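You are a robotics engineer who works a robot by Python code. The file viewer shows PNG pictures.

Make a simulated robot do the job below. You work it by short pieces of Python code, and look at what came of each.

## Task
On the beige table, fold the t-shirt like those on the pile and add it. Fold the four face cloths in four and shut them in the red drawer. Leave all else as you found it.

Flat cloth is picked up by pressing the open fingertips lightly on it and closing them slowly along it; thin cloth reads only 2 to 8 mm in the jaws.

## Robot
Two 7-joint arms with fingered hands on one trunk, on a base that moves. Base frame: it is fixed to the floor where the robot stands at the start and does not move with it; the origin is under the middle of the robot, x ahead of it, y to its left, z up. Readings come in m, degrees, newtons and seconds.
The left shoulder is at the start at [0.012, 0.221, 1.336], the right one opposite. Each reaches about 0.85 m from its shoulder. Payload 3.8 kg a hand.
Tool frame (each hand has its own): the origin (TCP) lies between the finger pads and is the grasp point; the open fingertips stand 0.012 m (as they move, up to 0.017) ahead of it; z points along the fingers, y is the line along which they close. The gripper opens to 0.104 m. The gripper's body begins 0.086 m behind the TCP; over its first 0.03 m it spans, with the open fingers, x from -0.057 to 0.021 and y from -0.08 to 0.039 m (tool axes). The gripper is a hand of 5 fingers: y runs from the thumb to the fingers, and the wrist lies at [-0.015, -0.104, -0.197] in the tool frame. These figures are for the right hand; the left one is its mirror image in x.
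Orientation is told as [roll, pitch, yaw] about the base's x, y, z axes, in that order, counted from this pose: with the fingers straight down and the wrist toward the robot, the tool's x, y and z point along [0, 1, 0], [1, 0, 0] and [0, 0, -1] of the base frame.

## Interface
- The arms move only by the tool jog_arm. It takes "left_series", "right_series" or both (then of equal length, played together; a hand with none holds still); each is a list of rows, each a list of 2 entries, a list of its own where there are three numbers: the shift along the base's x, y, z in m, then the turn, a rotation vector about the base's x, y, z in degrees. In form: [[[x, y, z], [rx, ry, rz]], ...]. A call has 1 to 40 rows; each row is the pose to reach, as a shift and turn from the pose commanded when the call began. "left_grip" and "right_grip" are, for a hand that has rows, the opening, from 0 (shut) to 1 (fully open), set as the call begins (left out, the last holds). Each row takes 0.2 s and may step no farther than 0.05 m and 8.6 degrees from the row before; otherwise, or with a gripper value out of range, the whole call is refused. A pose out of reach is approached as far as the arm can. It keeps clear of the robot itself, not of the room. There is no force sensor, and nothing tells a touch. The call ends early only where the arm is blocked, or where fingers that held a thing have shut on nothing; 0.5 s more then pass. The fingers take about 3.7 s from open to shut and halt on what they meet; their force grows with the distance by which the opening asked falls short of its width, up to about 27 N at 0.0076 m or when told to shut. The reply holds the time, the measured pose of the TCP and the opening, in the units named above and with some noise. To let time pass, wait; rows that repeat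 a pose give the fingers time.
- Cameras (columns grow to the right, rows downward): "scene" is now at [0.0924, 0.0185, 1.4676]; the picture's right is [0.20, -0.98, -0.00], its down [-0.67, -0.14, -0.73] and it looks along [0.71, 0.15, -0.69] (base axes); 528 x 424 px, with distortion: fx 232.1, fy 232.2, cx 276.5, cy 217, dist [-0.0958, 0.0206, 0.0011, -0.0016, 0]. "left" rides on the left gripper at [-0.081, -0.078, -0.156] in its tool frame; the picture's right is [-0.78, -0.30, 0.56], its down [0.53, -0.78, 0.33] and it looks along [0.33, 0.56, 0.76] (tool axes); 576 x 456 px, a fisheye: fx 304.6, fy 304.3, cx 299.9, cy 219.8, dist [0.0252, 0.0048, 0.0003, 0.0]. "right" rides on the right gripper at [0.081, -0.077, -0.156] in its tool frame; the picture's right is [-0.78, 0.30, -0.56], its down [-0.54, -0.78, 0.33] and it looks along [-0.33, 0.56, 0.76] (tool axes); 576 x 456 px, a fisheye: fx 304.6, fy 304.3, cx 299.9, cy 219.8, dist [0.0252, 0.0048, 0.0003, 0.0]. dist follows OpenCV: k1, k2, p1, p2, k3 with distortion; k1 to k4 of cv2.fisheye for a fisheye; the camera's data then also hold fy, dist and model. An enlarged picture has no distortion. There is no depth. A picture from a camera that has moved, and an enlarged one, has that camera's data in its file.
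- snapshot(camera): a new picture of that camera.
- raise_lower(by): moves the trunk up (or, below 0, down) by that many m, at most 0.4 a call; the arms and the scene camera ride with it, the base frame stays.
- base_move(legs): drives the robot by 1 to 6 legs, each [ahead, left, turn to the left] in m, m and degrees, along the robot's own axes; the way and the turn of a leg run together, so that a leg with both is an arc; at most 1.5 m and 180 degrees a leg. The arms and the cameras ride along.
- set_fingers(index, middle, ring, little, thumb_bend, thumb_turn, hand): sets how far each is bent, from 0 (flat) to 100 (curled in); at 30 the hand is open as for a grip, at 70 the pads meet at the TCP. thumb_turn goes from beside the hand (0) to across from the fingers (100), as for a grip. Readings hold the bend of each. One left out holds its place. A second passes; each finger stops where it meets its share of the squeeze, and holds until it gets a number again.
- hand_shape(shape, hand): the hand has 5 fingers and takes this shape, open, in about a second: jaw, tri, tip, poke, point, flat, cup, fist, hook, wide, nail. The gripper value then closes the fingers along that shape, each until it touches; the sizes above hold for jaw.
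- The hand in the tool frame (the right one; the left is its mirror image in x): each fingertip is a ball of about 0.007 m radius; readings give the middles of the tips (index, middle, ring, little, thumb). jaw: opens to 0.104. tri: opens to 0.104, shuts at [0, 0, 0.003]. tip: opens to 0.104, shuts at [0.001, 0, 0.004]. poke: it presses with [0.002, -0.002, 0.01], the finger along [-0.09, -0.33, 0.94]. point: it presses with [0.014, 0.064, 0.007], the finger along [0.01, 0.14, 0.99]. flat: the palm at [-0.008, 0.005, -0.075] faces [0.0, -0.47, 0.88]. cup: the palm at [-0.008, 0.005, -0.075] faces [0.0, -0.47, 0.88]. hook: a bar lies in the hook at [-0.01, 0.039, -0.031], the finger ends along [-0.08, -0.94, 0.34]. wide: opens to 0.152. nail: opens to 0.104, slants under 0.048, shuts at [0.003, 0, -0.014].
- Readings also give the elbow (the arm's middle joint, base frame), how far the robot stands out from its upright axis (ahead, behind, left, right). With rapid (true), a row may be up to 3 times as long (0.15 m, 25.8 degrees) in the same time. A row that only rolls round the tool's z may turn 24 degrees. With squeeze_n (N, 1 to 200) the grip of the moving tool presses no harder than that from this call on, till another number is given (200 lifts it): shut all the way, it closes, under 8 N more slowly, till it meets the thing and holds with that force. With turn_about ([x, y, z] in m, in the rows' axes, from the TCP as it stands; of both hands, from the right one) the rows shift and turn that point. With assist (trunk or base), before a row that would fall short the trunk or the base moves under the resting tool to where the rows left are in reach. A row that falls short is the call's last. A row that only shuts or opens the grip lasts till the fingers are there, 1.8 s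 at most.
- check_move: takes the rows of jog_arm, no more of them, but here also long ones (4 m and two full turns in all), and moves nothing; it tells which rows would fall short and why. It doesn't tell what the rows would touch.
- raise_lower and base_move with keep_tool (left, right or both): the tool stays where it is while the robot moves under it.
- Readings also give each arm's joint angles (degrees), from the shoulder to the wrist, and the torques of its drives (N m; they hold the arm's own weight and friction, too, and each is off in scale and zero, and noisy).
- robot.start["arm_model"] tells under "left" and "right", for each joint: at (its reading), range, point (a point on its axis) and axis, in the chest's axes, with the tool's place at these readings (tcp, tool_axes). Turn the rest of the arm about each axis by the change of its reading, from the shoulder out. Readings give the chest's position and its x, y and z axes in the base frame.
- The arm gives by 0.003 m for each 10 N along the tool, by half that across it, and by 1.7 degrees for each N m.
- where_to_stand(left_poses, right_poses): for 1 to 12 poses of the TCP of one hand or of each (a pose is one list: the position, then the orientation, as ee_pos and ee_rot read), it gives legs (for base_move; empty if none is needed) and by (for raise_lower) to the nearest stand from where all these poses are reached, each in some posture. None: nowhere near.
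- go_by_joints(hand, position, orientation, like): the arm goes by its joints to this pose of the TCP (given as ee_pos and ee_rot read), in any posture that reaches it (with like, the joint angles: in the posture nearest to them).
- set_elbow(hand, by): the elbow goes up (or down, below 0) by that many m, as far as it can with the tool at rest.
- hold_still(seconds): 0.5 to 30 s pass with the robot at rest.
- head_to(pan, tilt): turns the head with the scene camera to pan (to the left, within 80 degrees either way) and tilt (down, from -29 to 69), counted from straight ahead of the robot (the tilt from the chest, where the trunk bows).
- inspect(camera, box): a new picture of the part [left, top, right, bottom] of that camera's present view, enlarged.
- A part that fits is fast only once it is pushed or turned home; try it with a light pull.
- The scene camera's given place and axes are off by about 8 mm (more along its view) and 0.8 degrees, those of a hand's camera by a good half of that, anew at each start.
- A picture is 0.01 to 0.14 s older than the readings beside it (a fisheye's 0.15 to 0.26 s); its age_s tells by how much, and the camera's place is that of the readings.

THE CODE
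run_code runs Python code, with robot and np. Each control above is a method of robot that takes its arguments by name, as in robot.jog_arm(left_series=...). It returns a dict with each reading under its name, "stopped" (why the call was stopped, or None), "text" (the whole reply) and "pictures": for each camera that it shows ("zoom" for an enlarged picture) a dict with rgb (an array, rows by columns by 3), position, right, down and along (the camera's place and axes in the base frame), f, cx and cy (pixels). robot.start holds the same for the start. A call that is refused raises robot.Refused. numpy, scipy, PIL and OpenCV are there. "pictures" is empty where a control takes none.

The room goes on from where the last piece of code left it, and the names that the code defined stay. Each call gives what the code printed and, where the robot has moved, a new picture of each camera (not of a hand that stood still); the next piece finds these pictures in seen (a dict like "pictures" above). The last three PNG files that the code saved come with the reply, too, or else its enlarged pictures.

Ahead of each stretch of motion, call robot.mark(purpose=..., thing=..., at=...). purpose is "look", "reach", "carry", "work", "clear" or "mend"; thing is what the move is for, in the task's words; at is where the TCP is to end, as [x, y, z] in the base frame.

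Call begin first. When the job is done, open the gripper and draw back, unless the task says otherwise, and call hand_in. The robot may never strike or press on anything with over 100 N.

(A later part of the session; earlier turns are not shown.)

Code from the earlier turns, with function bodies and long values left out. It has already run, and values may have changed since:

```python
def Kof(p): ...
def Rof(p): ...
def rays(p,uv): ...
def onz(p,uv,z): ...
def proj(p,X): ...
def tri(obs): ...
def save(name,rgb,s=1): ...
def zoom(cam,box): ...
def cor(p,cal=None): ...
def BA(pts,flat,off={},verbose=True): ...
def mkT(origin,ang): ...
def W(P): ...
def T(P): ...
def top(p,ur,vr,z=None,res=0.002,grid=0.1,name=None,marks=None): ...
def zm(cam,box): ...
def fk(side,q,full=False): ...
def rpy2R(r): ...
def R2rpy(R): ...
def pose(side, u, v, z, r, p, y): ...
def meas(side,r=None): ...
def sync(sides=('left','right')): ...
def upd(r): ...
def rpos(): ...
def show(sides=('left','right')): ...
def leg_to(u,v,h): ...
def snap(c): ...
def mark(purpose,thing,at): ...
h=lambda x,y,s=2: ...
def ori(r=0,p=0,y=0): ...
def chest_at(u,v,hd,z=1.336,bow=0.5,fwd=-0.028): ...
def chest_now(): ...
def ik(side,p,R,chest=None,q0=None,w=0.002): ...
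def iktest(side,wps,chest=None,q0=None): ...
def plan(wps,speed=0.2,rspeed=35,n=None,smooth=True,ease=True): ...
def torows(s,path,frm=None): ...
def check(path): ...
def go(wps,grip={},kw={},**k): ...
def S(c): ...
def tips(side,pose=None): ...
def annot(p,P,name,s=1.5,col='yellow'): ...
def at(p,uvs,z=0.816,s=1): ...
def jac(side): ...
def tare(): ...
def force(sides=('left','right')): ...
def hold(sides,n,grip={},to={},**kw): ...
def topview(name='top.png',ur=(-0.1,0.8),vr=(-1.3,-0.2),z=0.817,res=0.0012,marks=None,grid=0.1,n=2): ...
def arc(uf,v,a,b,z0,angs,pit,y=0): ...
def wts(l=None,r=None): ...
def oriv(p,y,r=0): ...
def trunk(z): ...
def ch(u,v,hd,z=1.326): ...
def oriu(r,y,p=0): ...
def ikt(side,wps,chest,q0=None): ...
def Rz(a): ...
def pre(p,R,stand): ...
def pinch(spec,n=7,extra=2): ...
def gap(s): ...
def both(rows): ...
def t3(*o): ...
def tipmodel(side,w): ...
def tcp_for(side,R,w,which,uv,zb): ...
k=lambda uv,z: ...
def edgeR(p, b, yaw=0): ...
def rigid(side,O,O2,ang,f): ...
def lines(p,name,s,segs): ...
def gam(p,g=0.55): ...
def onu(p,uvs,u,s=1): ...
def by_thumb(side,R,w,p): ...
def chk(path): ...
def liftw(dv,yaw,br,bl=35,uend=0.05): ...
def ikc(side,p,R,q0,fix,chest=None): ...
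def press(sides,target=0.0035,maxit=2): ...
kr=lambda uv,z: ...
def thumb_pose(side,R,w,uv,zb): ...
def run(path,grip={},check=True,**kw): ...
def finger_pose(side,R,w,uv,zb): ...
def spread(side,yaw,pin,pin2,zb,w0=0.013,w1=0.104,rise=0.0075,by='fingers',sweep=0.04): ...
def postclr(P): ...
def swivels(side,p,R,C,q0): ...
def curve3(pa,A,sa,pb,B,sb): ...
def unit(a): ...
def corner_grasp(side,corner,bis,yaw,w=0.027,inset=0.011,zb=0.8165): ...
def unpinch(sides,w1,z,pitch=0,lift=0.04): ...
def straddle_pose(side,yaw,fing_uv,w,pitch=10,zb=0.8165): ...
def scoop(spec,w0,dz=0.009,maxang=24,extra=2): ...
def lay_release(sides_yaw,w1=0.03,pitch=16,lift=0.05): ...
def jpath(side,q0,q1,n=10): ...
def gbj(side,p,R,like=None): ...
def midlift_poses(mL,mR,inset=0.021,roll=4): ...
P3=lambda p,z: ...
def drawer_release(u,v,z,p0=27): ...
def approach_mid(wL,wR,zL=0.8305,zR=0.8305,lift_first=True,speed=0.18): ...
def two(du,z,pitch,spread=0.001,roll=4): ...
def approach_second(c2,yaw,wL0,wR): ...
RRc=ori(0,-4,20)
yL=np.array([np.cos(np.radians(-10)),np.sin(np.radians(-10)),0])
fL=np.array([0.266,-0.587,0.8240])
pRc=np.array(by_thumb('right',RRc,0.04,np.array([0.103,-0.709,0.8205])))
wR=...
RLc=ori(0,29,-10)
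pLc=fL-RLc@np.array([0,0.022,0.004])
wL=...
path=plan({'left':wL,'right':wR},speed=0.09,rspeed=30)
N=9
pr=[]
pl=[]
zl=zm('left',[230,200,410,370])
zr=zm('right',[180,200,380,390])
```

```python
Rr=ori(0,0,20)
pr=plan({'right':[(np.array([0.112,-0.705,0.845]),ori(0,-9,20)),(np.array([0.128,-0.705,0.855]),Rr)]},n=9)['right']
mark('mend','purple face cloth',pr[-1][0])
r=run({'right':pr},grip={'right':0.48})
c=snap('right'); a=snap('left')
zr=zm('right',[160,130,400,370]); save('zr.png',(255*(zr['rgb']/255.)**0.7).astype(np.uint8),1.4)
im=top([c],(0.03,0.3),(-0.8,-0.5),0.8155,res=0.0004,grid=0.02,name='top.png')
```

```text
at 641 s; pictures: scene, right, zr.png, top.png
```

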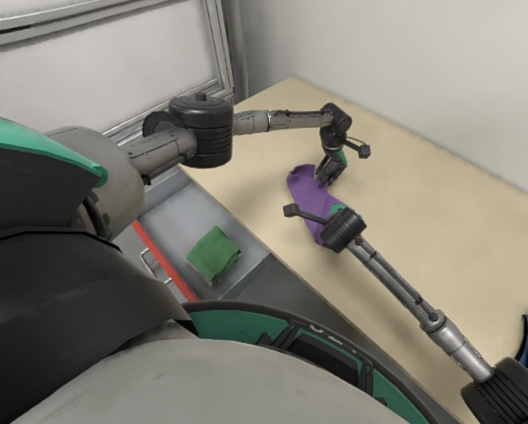

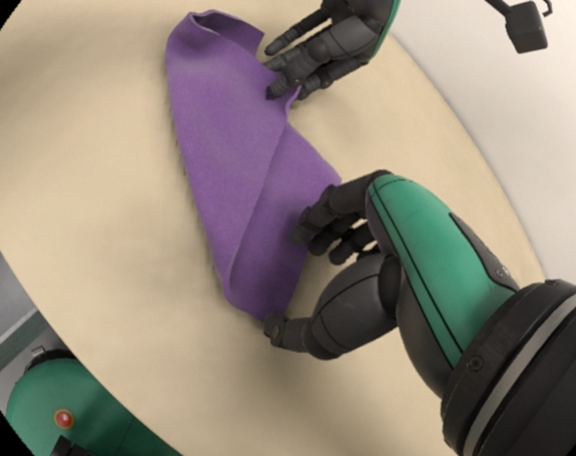

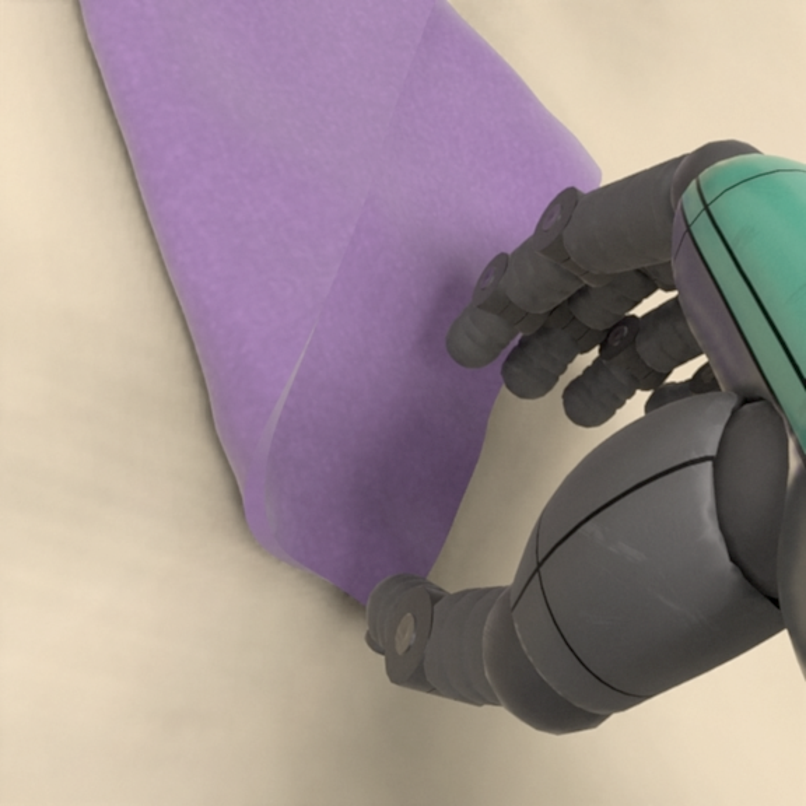

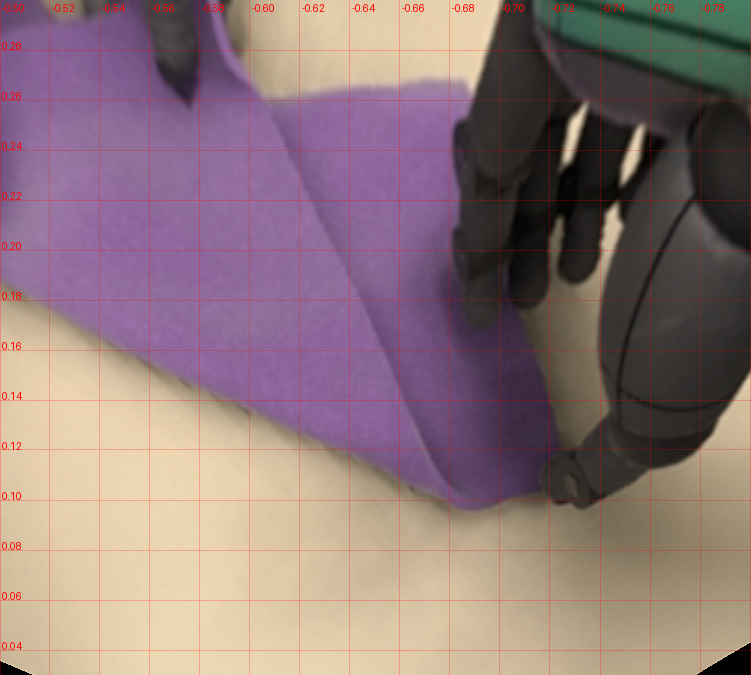

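```python
Rr=ori(0,0,14)
pRc=np.array(by_thumb('right',Rr,0.05,np.array([0.114,-0.7115,0.827]))); pRc[2]=0.8298; print(pRc)
r=run({'right':[(np.array([0.138,-0.704,0.848]),ori(0,0,16)),(P3(pRc,0.838),Rr),(P3(pRc,0.8325),Rr),(pRc,Rr)]})
show(['right'])
r=run({'right':[(pRc,Rr)]*10},grip={'right':0.0})
print(gap('left'),gap('right')); show(['right'])
zr=zm('right',[160,130,400,370]); save('zr.png',(255*(zr['rgb']/255.)**0.7).astype(np.uint8),1.4)
a=snap('left'); save('l.png',a['rgb'],1.5)
```

```text
[ 0.146  -0.7035  0.8298]
t 642.4 robot [-0.2489 -0.8604 15.1839] chest [-0.268  -0.8646  1.2772] bow 1.9 out [0.65, 0.37, 0.35, 0.34]
right [ 0.1464 -0.7044  0.832 ] [ 0.4 -0.1 14.1] w 0.0497 err [ 0.4 -0.9  2.2] q [30.6, 13.7, -66.7, 95.6, -2.5, -80.2, 69.2] elbow [-0.015  -1.0682  1.0271]
[14.2 13.   9.5] [17.4 16.2 12.3]
t 646.5 robot [-0.2489 -0.8604 15.1839] chest [-0.268  -0.8647  1.2771] bow 1.9 out [0.65, 0.37, 0.35, 0.34]
right [ 0.1469 -0.7042  0.8327] [ 0.5 -0.2 14.1] w 0.0 err [ 0.9 -0.7  2.9] q [30.6, 13.7, -66.7, 95.7, -2.6, -80.2, 69.2] elbow [-0.014  -1.0686  1.0269]
at 647 s; pictures: scene, right, zr.png, l.png
```

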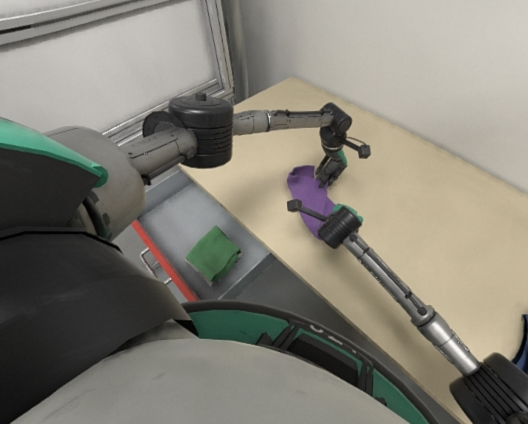

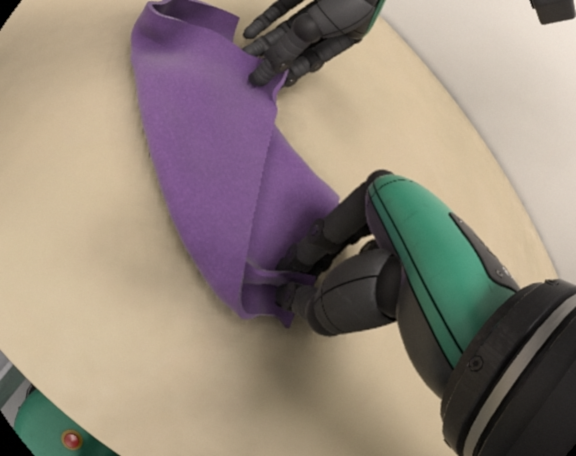

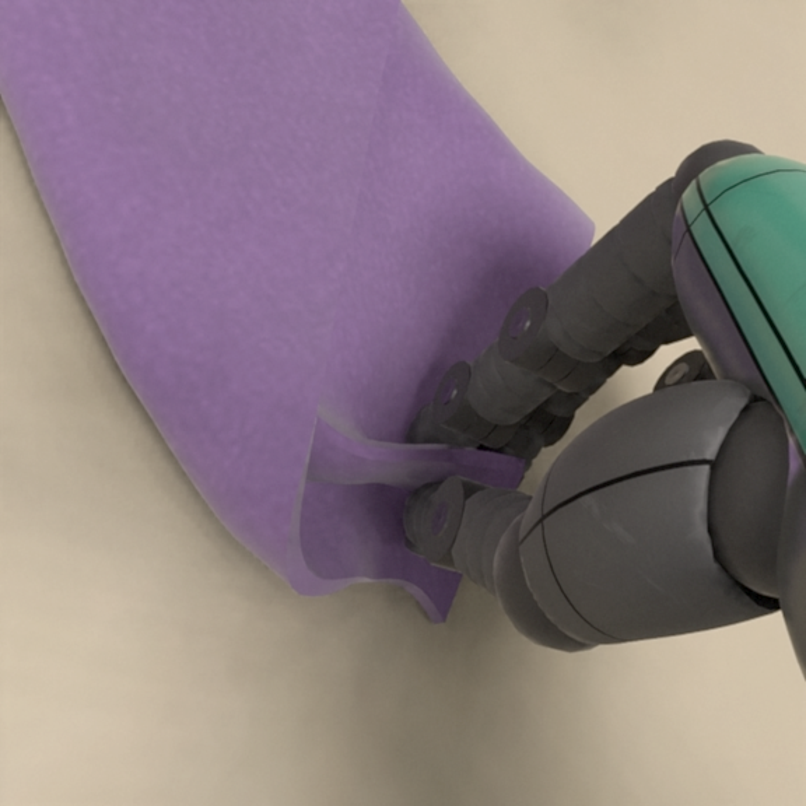

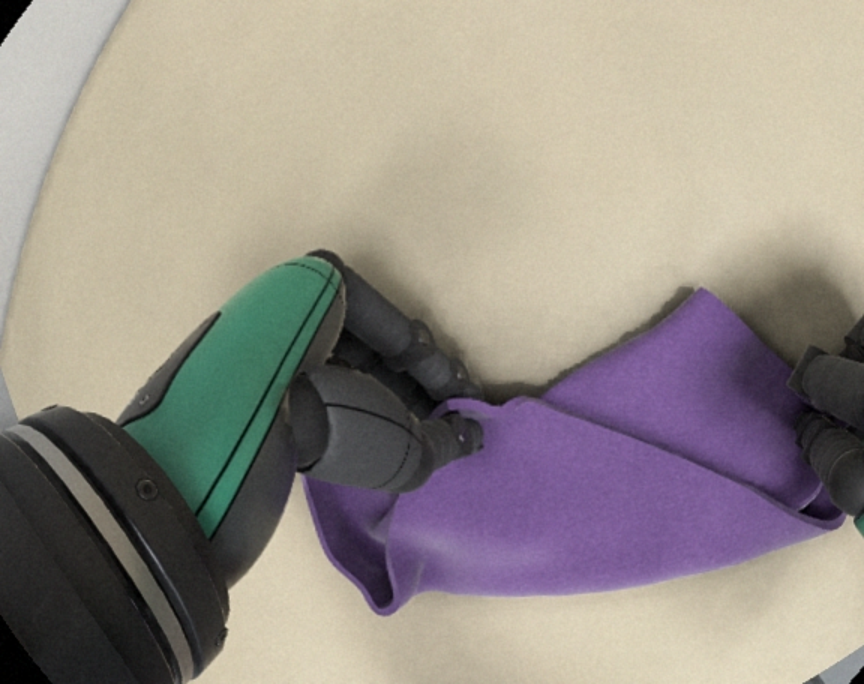

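```python
wL=[(np.array([0.245,-0.58,0.89]),ori(-1,22,-9)),(np.array([0.18,-0.555,0.99]),ori(-3,6,-4)),(np.array([0.11,-0.548,1.075]),ori(-4,-6,0)),(np.array([0.075,-0.548,1.105]),ori(-4,-10,0))]
wR=[(np.array([0.145,-0.715,0.88]),ori(1,-1,12)),(np.array([0.125,-0.755,0.975]),ori(3,-5,6)),(np.array([0.095,-0.768,1.06]),ori(4,-8,1)),(np.array([0.075,-0.77,1.092]),ori(4,-10,0))]
path=plan({'left':wL,'right':wR},speed=0.15); print(len(path['left']),chk(path))
print([round(np.linalg.norm(a_[0]-b_[0]),3) for a_,b_ in zip(path['left'],path['right'])])
mark('mend','purple face cloth',wL[-1][0])
r=run(path)
print(gap('left'),gap('right')); show()
b=snap('scene'); save('s.png',b['rgb'],1.6)
```

```text
12 ['every row is in reach']
[np.float64(0.164), np.float64(0.167), np.float64(0.174), np.float64(0.184), np.float64(0.196), np.float64(0.206), np.float64(0.211), np.float64(0.216), np.float64(0.219), np.float64(0.221), np.float64(0.222), np.float64(0.222)]
[13.3 12.1  8.6] [17.2 16.3 11.1]
t 649.6 robot [-0.2489 -0.8604 15.1839] chest [-0.2672 -0.8647  1.2762] bow 1.9 out [0.44, 0.37, 0.58, 0.34]
left [ 0.0763 -0.5488  1.1048] [ -3.8 -10.    0.2] w 0.0 err [ 1.3 -0.8 -0.2] q [81.4, 91.4, -78.4, 142.7, 61.5, -51.9, 47.3] elbow [-0.3438 -0.3526  1.2771]
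right [ 0.075  -0.7712  1.0915] [ 4.3 -9.7  0.1] w 0.0 err [ 0.  -1.2 -0.5] q [10.4, -10.5, -51.6, 136.4, -45.7, -115.2, 35.5] elbow [-0.1321 -0.9778  0.998 ]
at 650 s; pictures: scene, right, left, s.png
```

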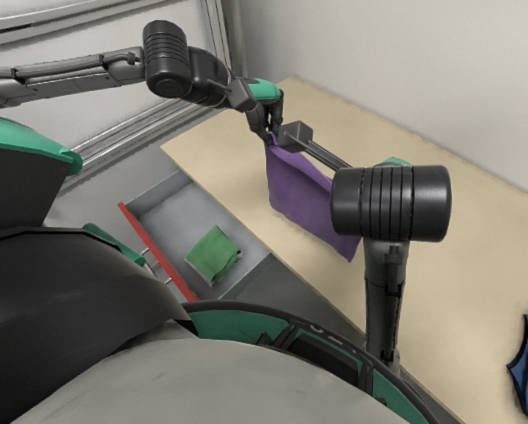

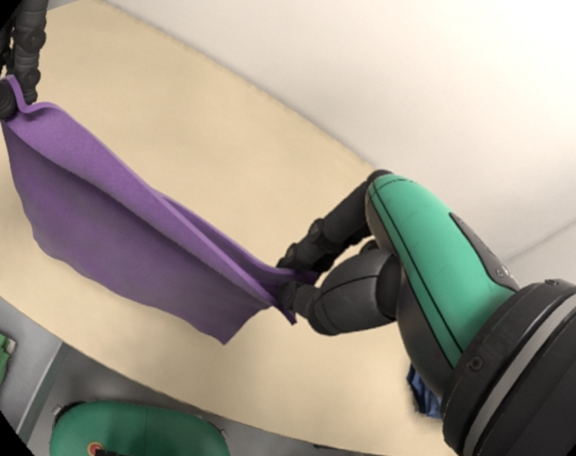

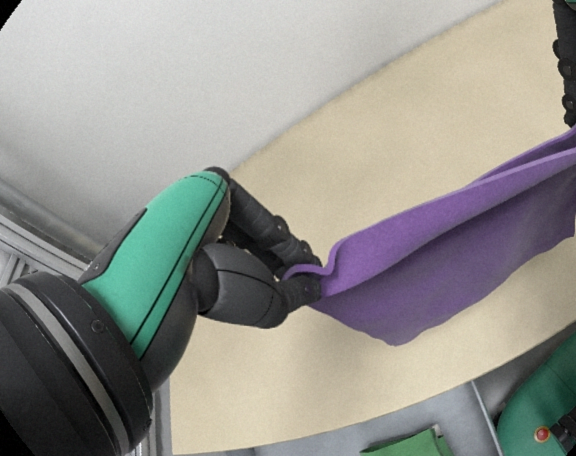

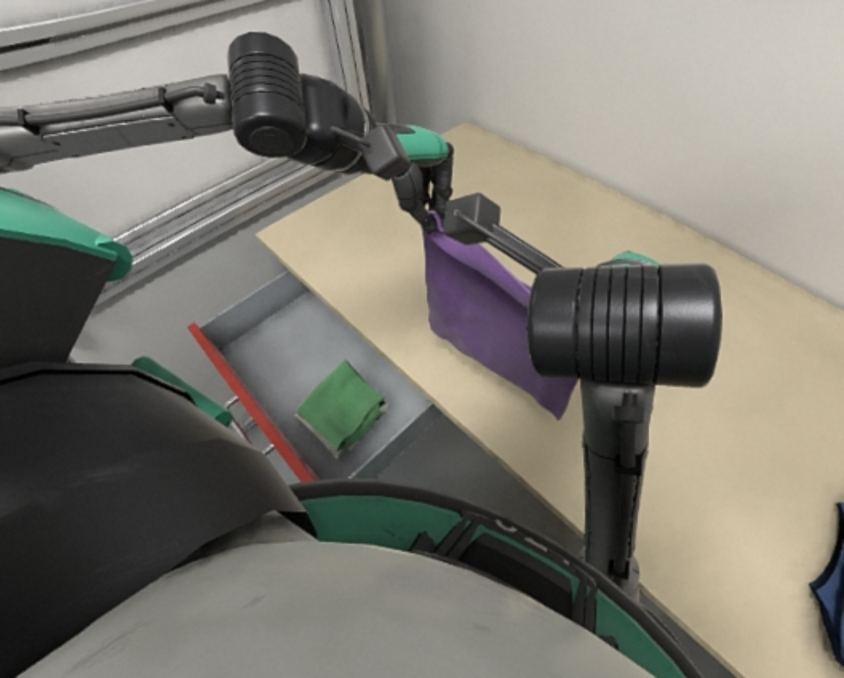

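```python
def lay2(pts,vL,vR,dzR=0.0,duR=0.0,yaw=0):
    wL=[(np.array([u,vL,z]),ori(-4,p,yaw)) for u,z,p in pts]
    wR=[(np.array([u+duR*f,vR,z+dzR*(1-f)]),ori(4,p,yaw)) for (u,z,p),f in zip(pts,np.linspace(0,1,len(pts)))]
    return wL,wR
wL,wR=lay2([(0.062,1.068,-8),(0.095,1.015,-4),(0.17,0.935,2),(0.25,0.868,9),(0.305,0.839,14)],-0.548,-0.771,dzR=-0.015,duR=-0.012)
path=plan({'left':wL,'right':wR},speed=0.13); print(len(path['left']),chk(path))
mark('mend','purple face cloth',wL[-1][0])
r=run(path)
print(gap('left'),gap('right')); show()
topview(ur=(-0.05,0.4),vr=(-0.95,-0.4),res=0.0007,grid=0.05)
```

```text
16 ['every row is in reach']
[14.3 13.1  9.6] [17.2 16.3 11.1]
t 657.2 robot [-0.2489 -0.8604 15.1839] chest [-0.2675 -0.8647  1.2767] bow 1.9 out [0.68, 0.37, 0.36, 0.34]
left [ 0.3055 -0.5489  0.8388] [-3.9 13.8  0.4] w 0.0 err [ 0.5 -0.9 -0.2] q [69.7, 21.5, -89.2, 45.7, 78.4, -47.0, 13.2] elbow [-0.0571 -0.4943  1.169 ]
right [ 0.2932 -0.7721  0.8389] [ 4.  13.8 -0.1] w 0.0 err [ 0.2 -1.1 -0.1] q [37.3, 9.5, -41.4, 72.4, 13.1, -77.7, 53.3] elbow [ 0.0179 -1.0453  1.0509]
at 657 s; pictures: scene, right, left, top.png
```

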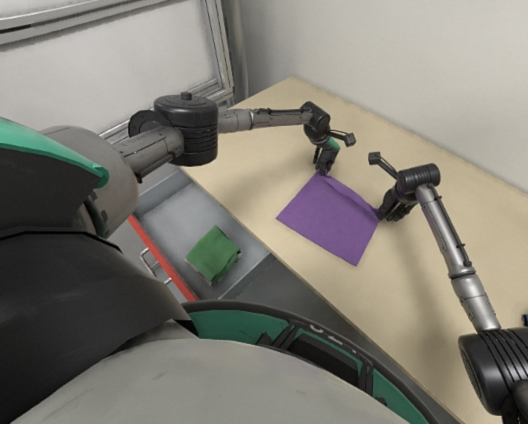

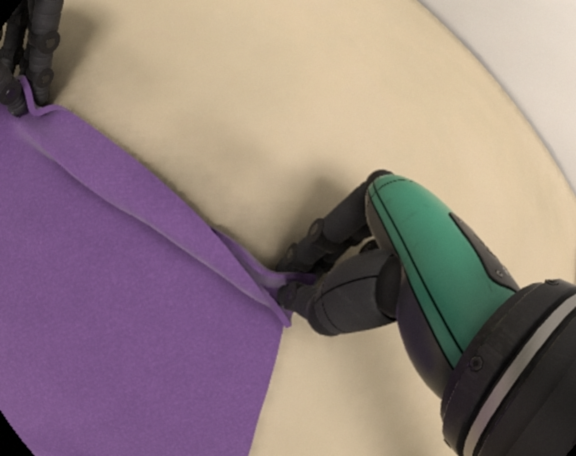

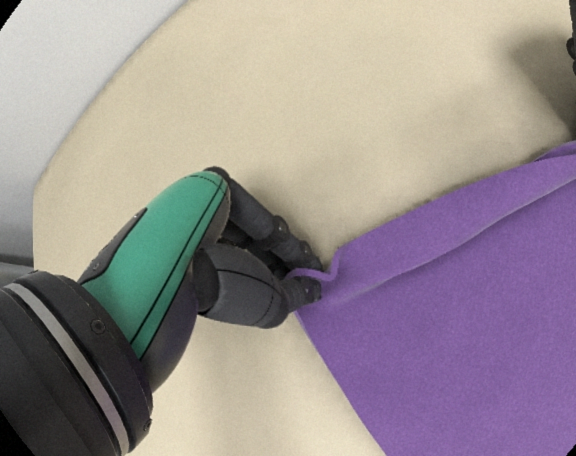

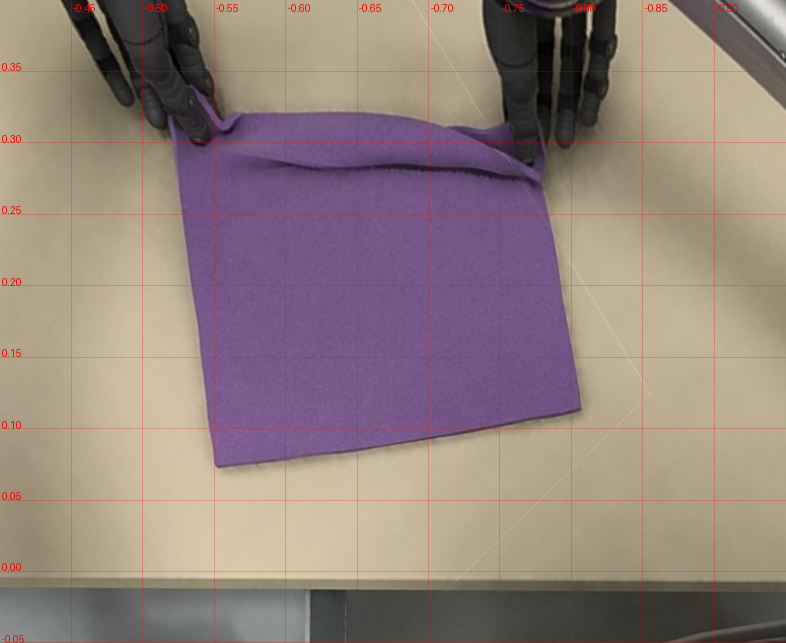

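```python
pts=[(0.307,0.839,13),(0.310,0.840,11),(0.313,0.842,9),(0.317,0.845,7),(0.321,0.851,5),(0.325,0.863,3),(0.322,0.88,1),(0.31,0.893,0)]
wL=[(np.array([u,-0.548,z]),ori(-4,p,0)) for u,z,p in pts]
wR=[(np.array([u-0.012+0.004*i,-0.771,z]),ori(4,p,0)) for i,(u,z,p) in enumerate(pts)]
mark('clear','purple face cloth',wL[-1][0])
r=run({'left':wL,'right':wR},grip={'left':0.5,'right':0.5})
topview(ur=(-0.05,0.45),vr=(-0.95,-0.4),res=0.0007,grid=0.05)
```

```text
at 660 s; pictures: scene, right, left, top.png
```

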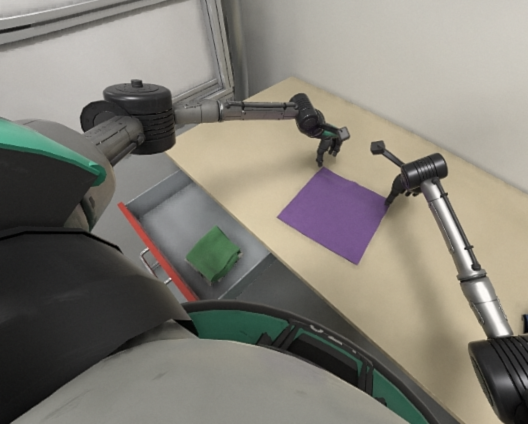

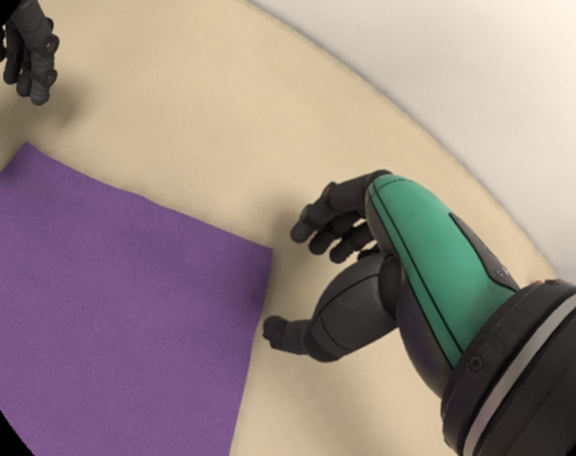

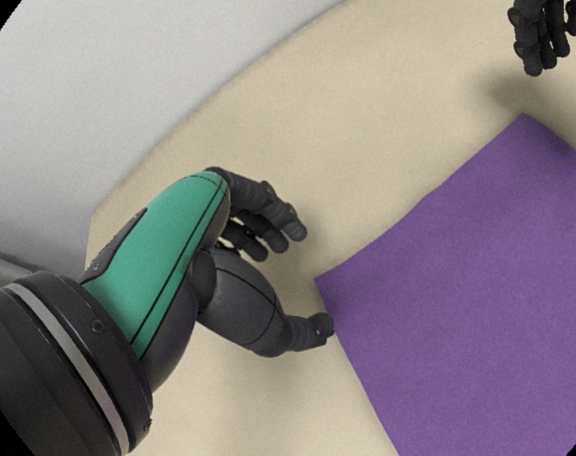

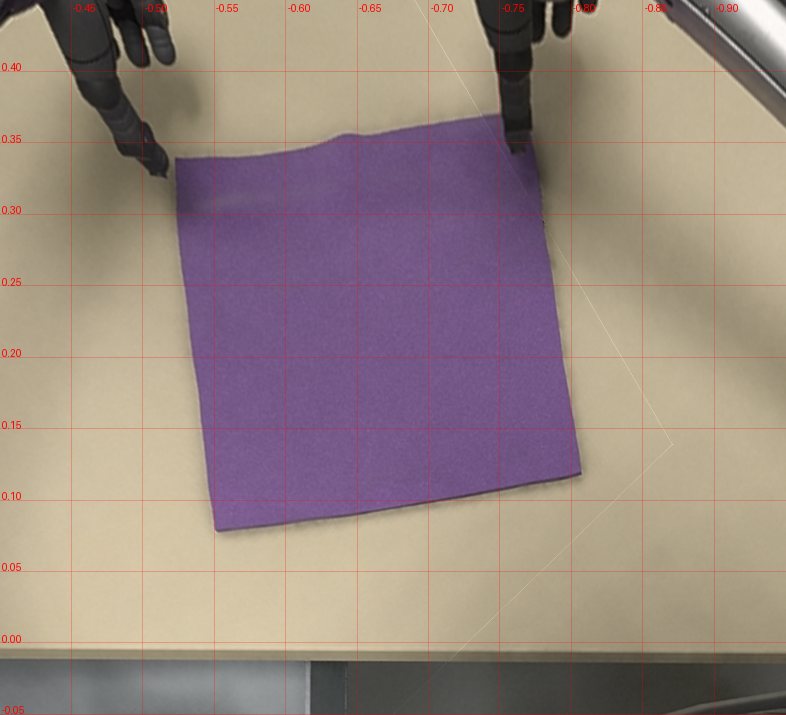

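```python
pr_=snap('right'); pl_=snap('left')
print(at(pr_,[(273,249),(26,142)],0.8165)); print(at(pl_,[(315,279),(524,113)],0.8165))
pL,pR,yw,RLl,RRr=midlift_poses((0.209-0.004,-0.5365),(0.246-0.004,-0.7915),inset=0.024)
print(pL,pR,yw)
path=approach_mid([(np.array([0.26,-0.553,0.885]),ori(-4,0,4))],[(np.array([0.285,-0.77,0.885]),ori(4,0,4))],lift_first=False,speed=0.12)
print(len(path['left']),chk(path))
mark('reach','purple face cloth',P3(pL,0.8305))
r=run(path,grip={'left':0.5,'right':0.5})
show()
```

```text
[[ 0.3746 -0.7683  0.8165]
 [ 0.3383 -0.5233  0.8165]]
[[ 0.3386 -0.527   0.8165]
 [ 0.372  -0.7716  0.8165]]
[ 0.2084 -0.5603] [ 0.2386 -0.7677] 8.255888715216734
8 ['every row is in reach']
t 662.1 robot [-0.249  -0.8604 15.1839] chest [-0.2685 -0.8646  1.2772] bow 1.8 out [0.59, 0.37, 0.48, 0.36]
left [ 0.2099 -0.5606  0.8323] [-3.9 -0.2  8.3] w 0.052 err [ 1.5 -0.4  1.8] q [60.4, 47.8, -90.5, 92.5, 33.2, -41.6, 63.9] elbow [-0.1609 -0.4022  1.1619]
right [ 0.2376 -0.7685  0.8325] [ 4.1 -0.4  8.1] w 0.0513 err [-1.  -0.7  2. ] q [25.1, 17.6, -48.5, 92.8, -0.3, -71.2, 59.2] elbow [-0.0265 -1.0972  1.0221]
at 662 s; pictures: scene, right, left
```

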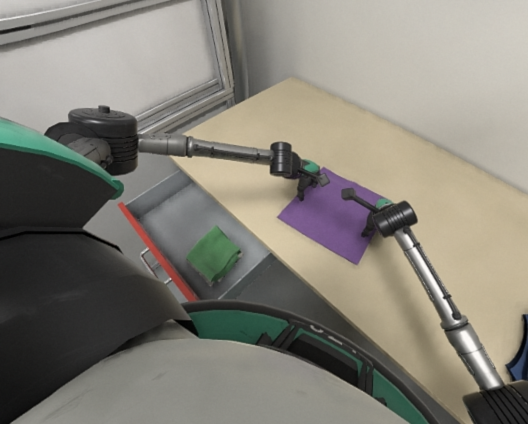

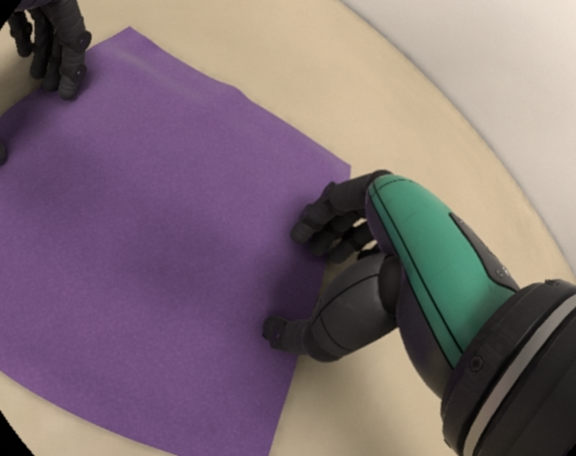

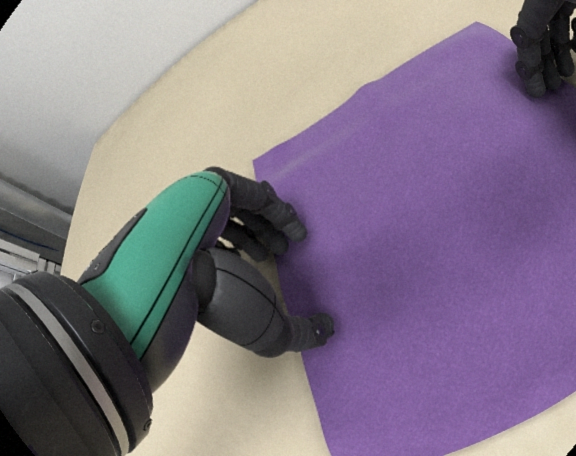

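```python
mark('work','purple face cloth',P3(pL,0.83))
r=run({'left':[(P3(pL,0.8297),RLl)]*10,'right':[(P3(pR,0.8301),RRr)]*10},grip={'left':0.0,'right':0.0})
print(gap('left'),gap('right'))
tl=tips('left'); tr=tips('right'); cl=(tl[0]+tl[1])/4+tl[4]/2; cr=(tr[0]+tr[1])/4+tr[4]/2; print(cl,cr)
topview(ur=(-0.0,0.4),vr=(-0.9,-0.45),res=0.0005,grid=0.05)
```

```text
[17.2 13.9 10.3] [14.7 13.9  9.2]
[ 0.2065 -0.5608  0.8286] [ 0.2354 -0.7692  0.8292]
at 667 s; pictures: scene, right, left, top.png
```

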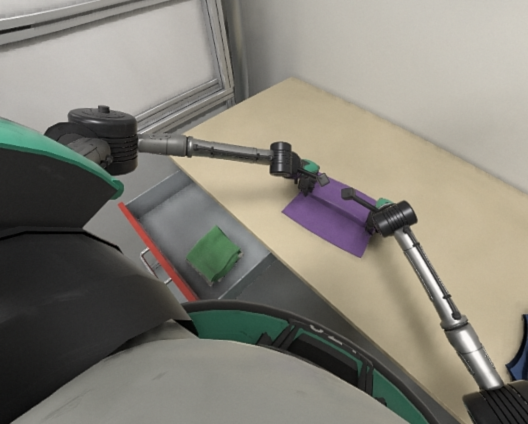

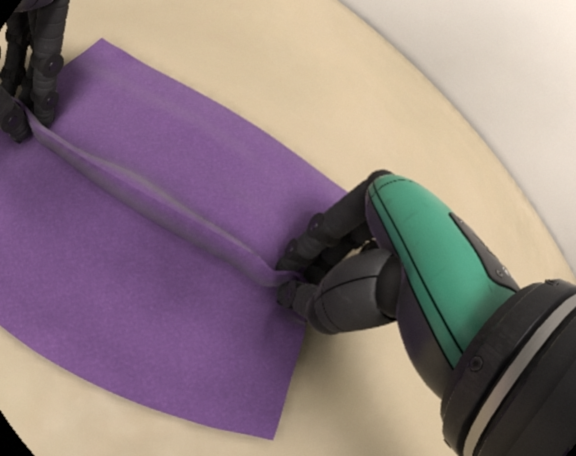

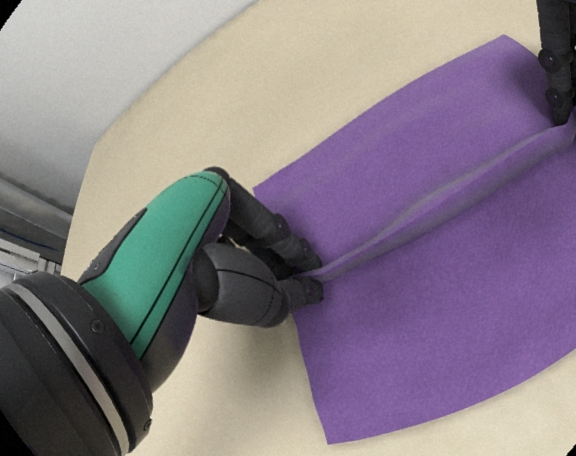

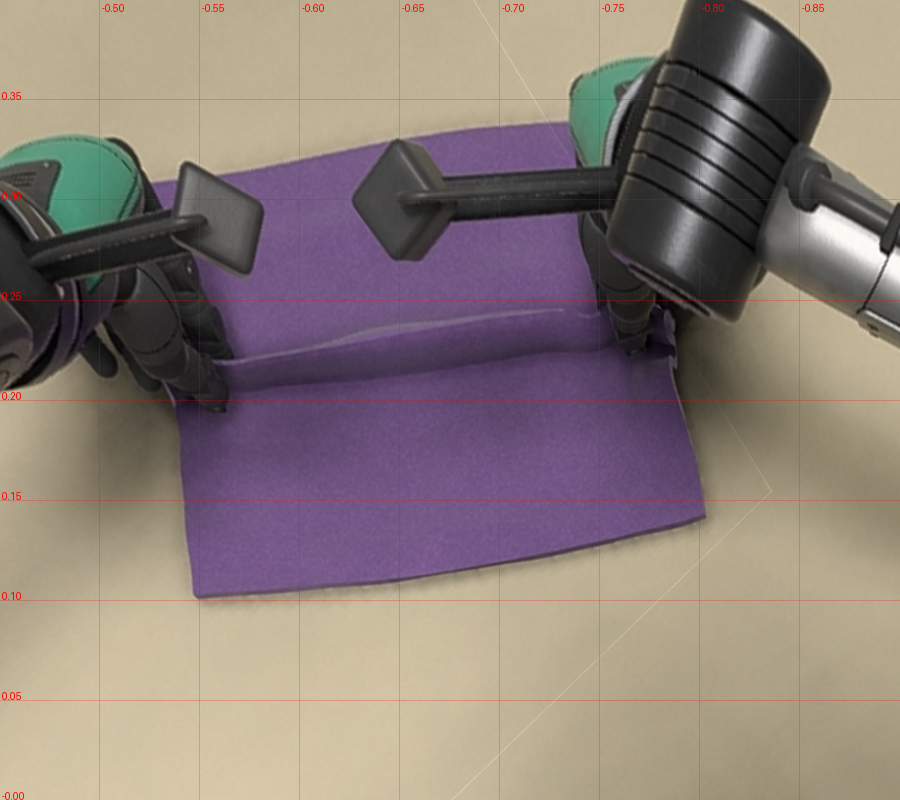

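```python
ws=[two(0,0.86,0),two(-0.02,0.92,2),two(-0.06,0.953,5),two(-0.10,0.95,8)]
path=plan({'left':[a for a,b in ws],'right':[b for a,b in ws]},speed=0.11)
mark('work','purple face cloth',ws[-1][0][0])
r=run(path)
print(gap('left'),gap('right'))
z=zm('scene',[240,140,400,280]); save('z.png',z['rgb'],1.3)
assert max(gap('left'))>10 and max(gap('right'))>10
ws=[two(-0.092,0.926,10),two(-0.06,0.90,13),two(-0.015,0.868,16),two(0.03,0.845,19),two(0.055,0.838,20)]
path=plan({'left':[a for a,b in ws],'right':[b for a,b in ws]},speed=0.1)
mark('work','purple face cloth',ws[-1][0][0])
r=run(path)
topview(ur=(0.05,0.4),vr=(-0.9,-0.45),res=0.0006,grid=0.05)
```

```text
[17.2 13.9 10.3] [14.3 13.9  9.2]
at 672 s; pictures: scene, right, left, z.png, top.png
```

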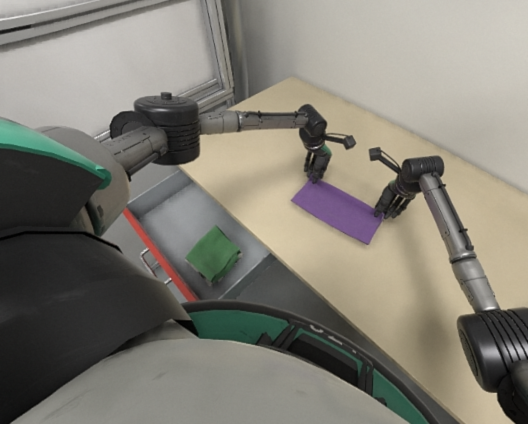

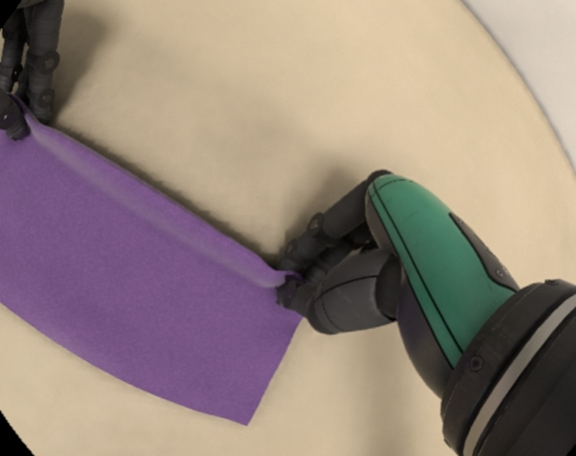

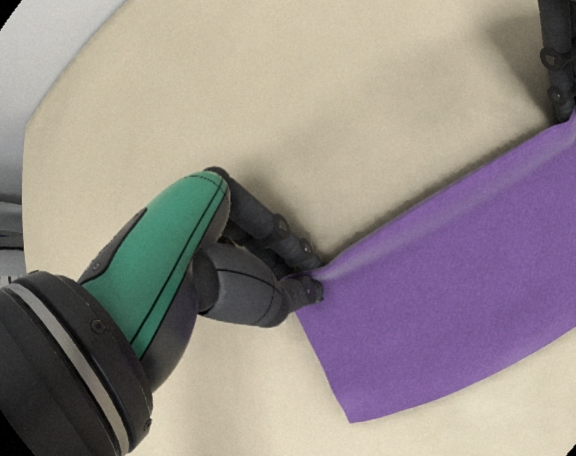

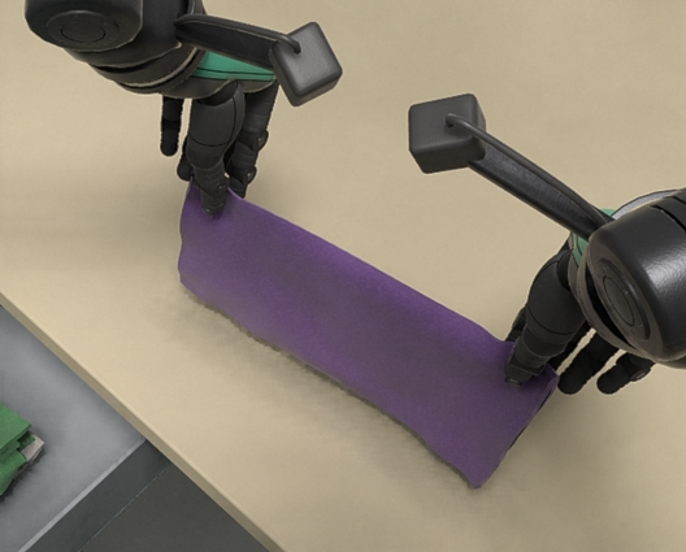

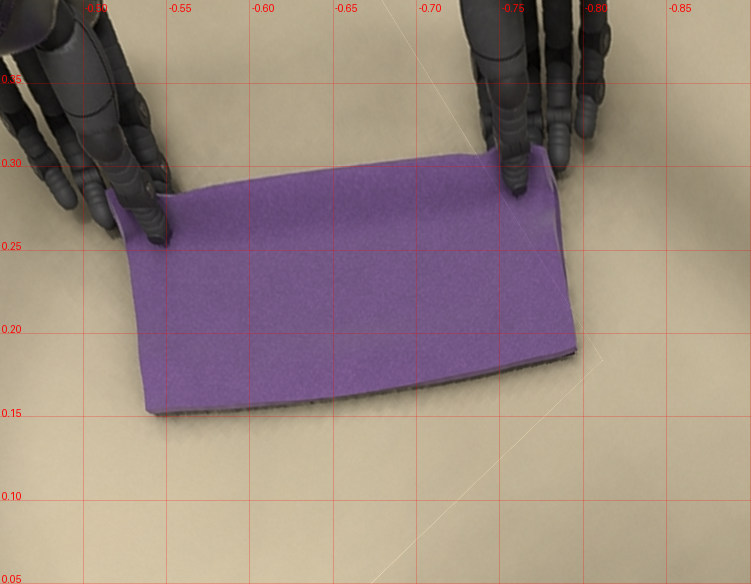

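```python
rel=[two(0.057,0.8385,19),two(0.060,0.840,18),two(0.064,0.842,17),two(0.068,0.845,16),two(0.072,0.85,14),two(0.076,0.862,11),two(0.076,0.88,7)]
path={'left':[a for a,b in rel],'right':[b for a,b in rel]}
mark('clear','purple face cloth',path['left'][-1][0])
r=run(path,grip={'left':0.56,'right':0.5})
topview(ur=(0.05,0.4),vr=(-0.9,-0.45),res=0.0006,grid=0.05)
```

```text
at 674 s; pictures: scene, right, left, top.png
```

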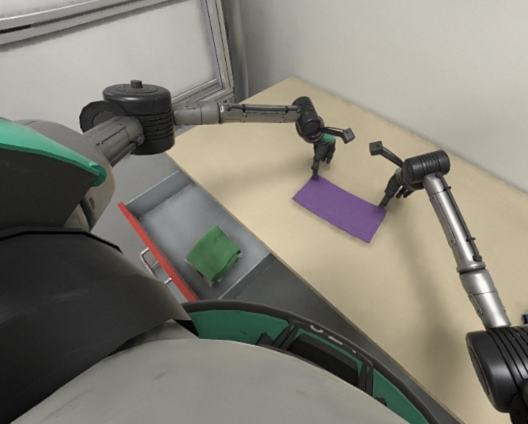

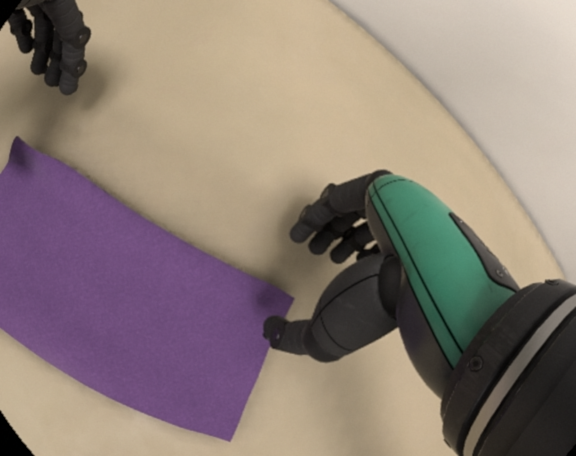

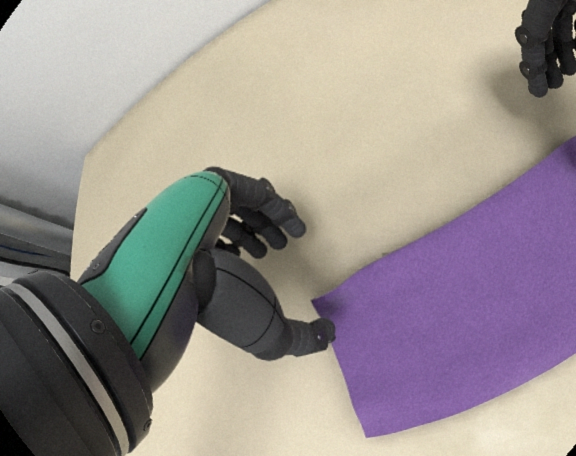

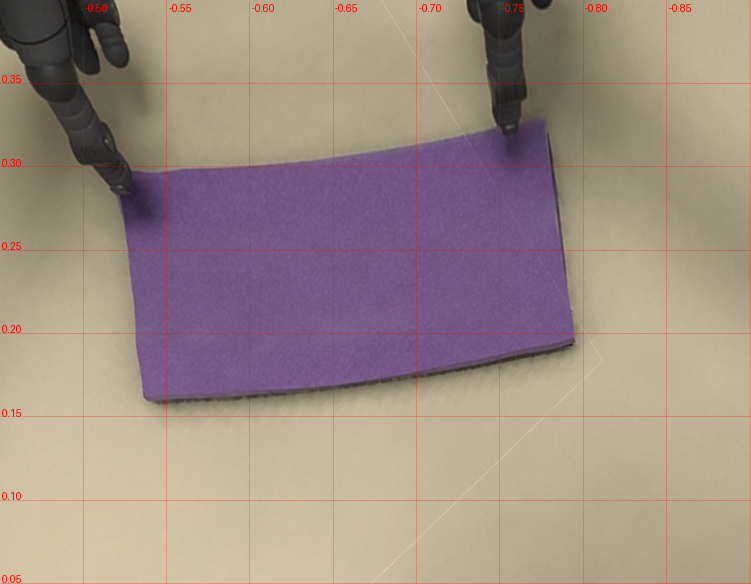

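```python
c2=np.array([0.242,-0.6605])
path,R2=approach_second(c2,97.3,[(np.array([0.272,-0.585,0.895]),ori(-2,3,36)),(np.array([0.25,-0.645,0.88]),ori(0,0,82))],
   [(np.array([0.32,-0.85,0.905]),ori(3,4,6)),(np.array([0.325,-0.96,0.925]),ori(1,1,4)),(np.array([0.325,-0.99,0.93]),ori(0,0,0)),(np.array([0.325,-1.0,0.93]),ori(0,0,0))])
print(len(path['left']),chk(path))
mark('reach','purple face cloth',P3(c2,0.8335))
r=run(path,grip={'left':0.56})
show(['left']); print(tips('left'))
```

```text
14 ['every row is in reach']
t 678.4 robot [-0.2489 -0.8604 15.1839] chest [-0.2679 -0.8649  1.2775] bow 1.9 out [0.58, 0.37, 0.35, 0.49]
left [ 0.2429 -0.661   0.8349] [ 0.3 -0.2 97.4] w 0.0589 err [ 0.9 -0.5  1.4] q [61.8, -3.1, -83.1, 43.7, 35.2, -99.5, 132.2] elbow [-0.0326 -0.6172  1.1338]
[[ 0.2434 -0.6246  0.8304]
 [ 0.2277 -0.6266  0.831 ]
 [ 0.2104 -0.6291  0.8361]
 [ 0.1963 -0.6279  0.8477]
 [ 0.2476 -0.6975  0.8322]]
at 678 s; pictures: scene, right, left
```

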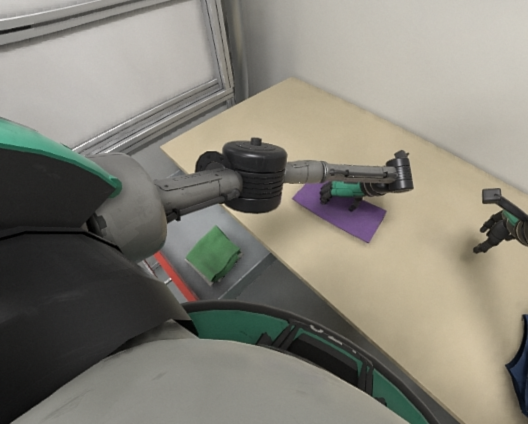

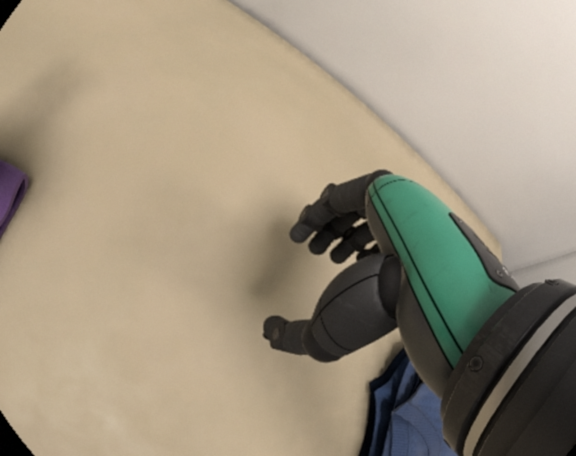

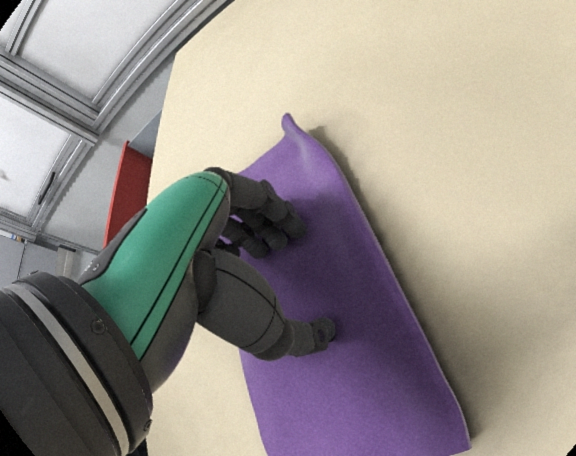

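```python
mark('work','purple face cloth',P3(c2,0.8318))
r=run({'left':[(P3(c2,0.8318),R2)]*11},grip={'left':0.0})
print(gap('left')); show(['left'])
a=snap('left'); save('l.png',a['rgb'],1.5)
z=zm('scene',[280,160,400,260]); save('z.png',z['rgb'],1.5)
```

```text
[21.9 22.6 19.8]
t 681.1 robot [-0.249  -0.8604 15.2839] chest [-0.2686 -0.8645  1.2773] bow 1.8 out [0.58, 0.37, 0.35, 0.49]
left [ 0.2432 -0.6599  0.835 ] [ 0.2 -0.1 97.4] w 0.0 err [1.2 0.6 3.2] q [61.8, -3.1, -83.0, 43.6, 35.2, -99.5, 132.1] elbow [-0.0326 -0.6172  1.1338]
at 681 s; pictures: scene, left, l.png, z.png
```

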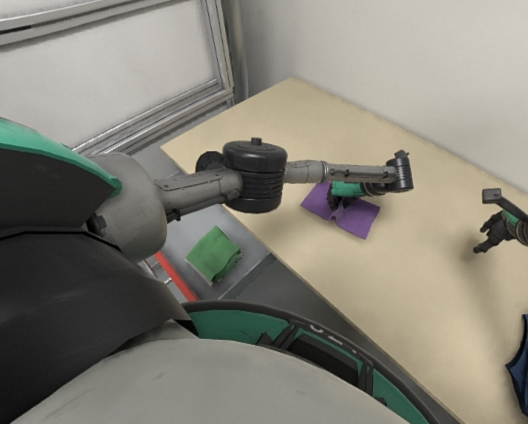

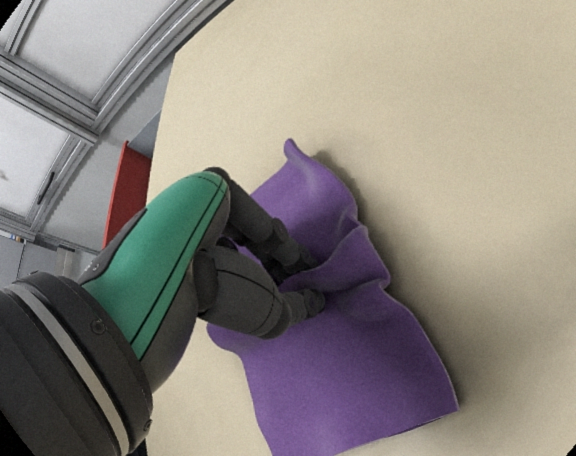

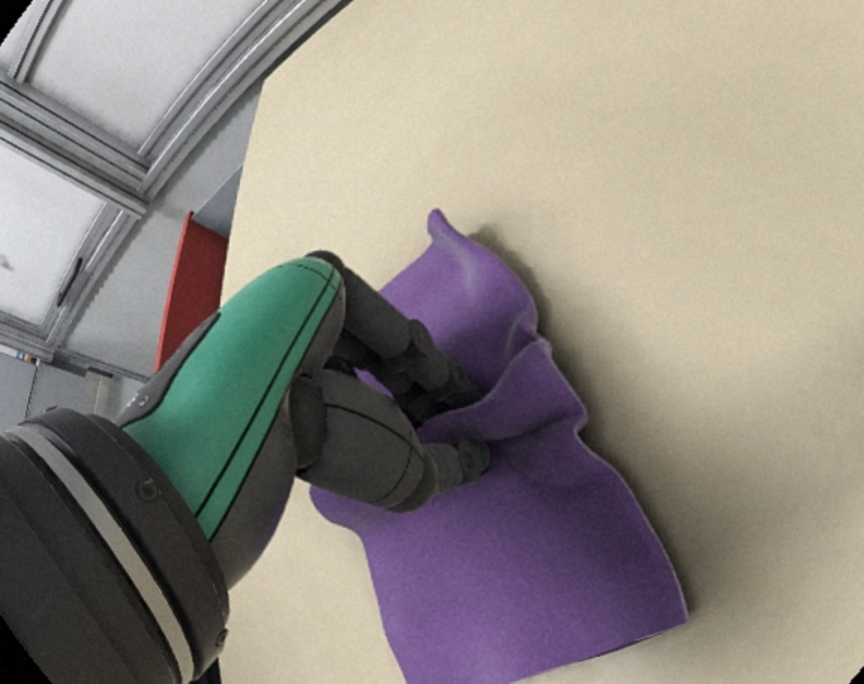

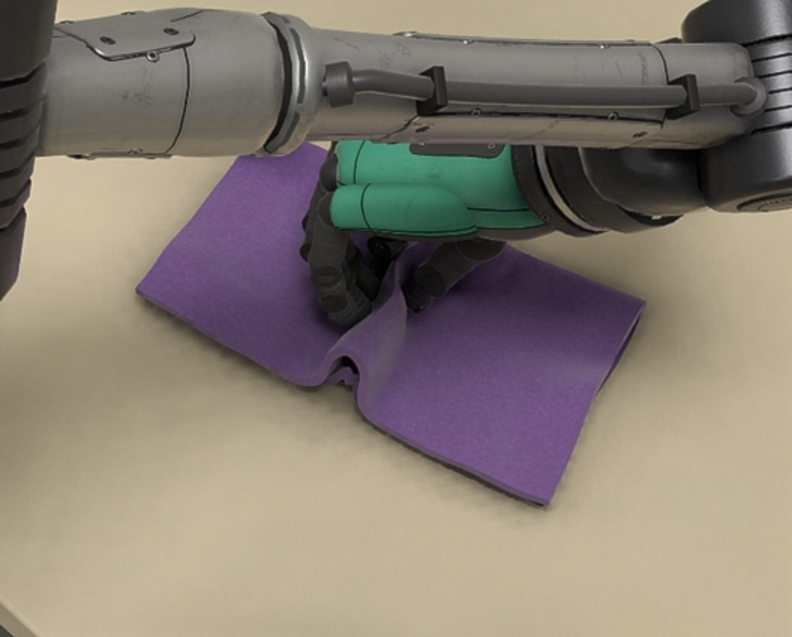

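```python
wp=[(P3(c2,0.87),R2),(np.array([0.23,-0.655,0.93]),ori(0,2,96)),(np.array([0.19,-0.615,0.965]),ori(0,5,92))]
path=plan({'left':wp},speed=0.12)
mark('work','purple face cloth',wp[-1][0])
r=run(path,grip={'left':0.0},squeeze_n=10)
print(gap('left'))
z=zm('scene',[250,130,390,250]); save('z.png',z['rgb'],1.5)
a=snap('left'); save('l.png',a['rgb'],1.5)
```

```text
[17.2 18.4 15.7]
at 684 s; pictures: scene, left, z.png, l.png
```

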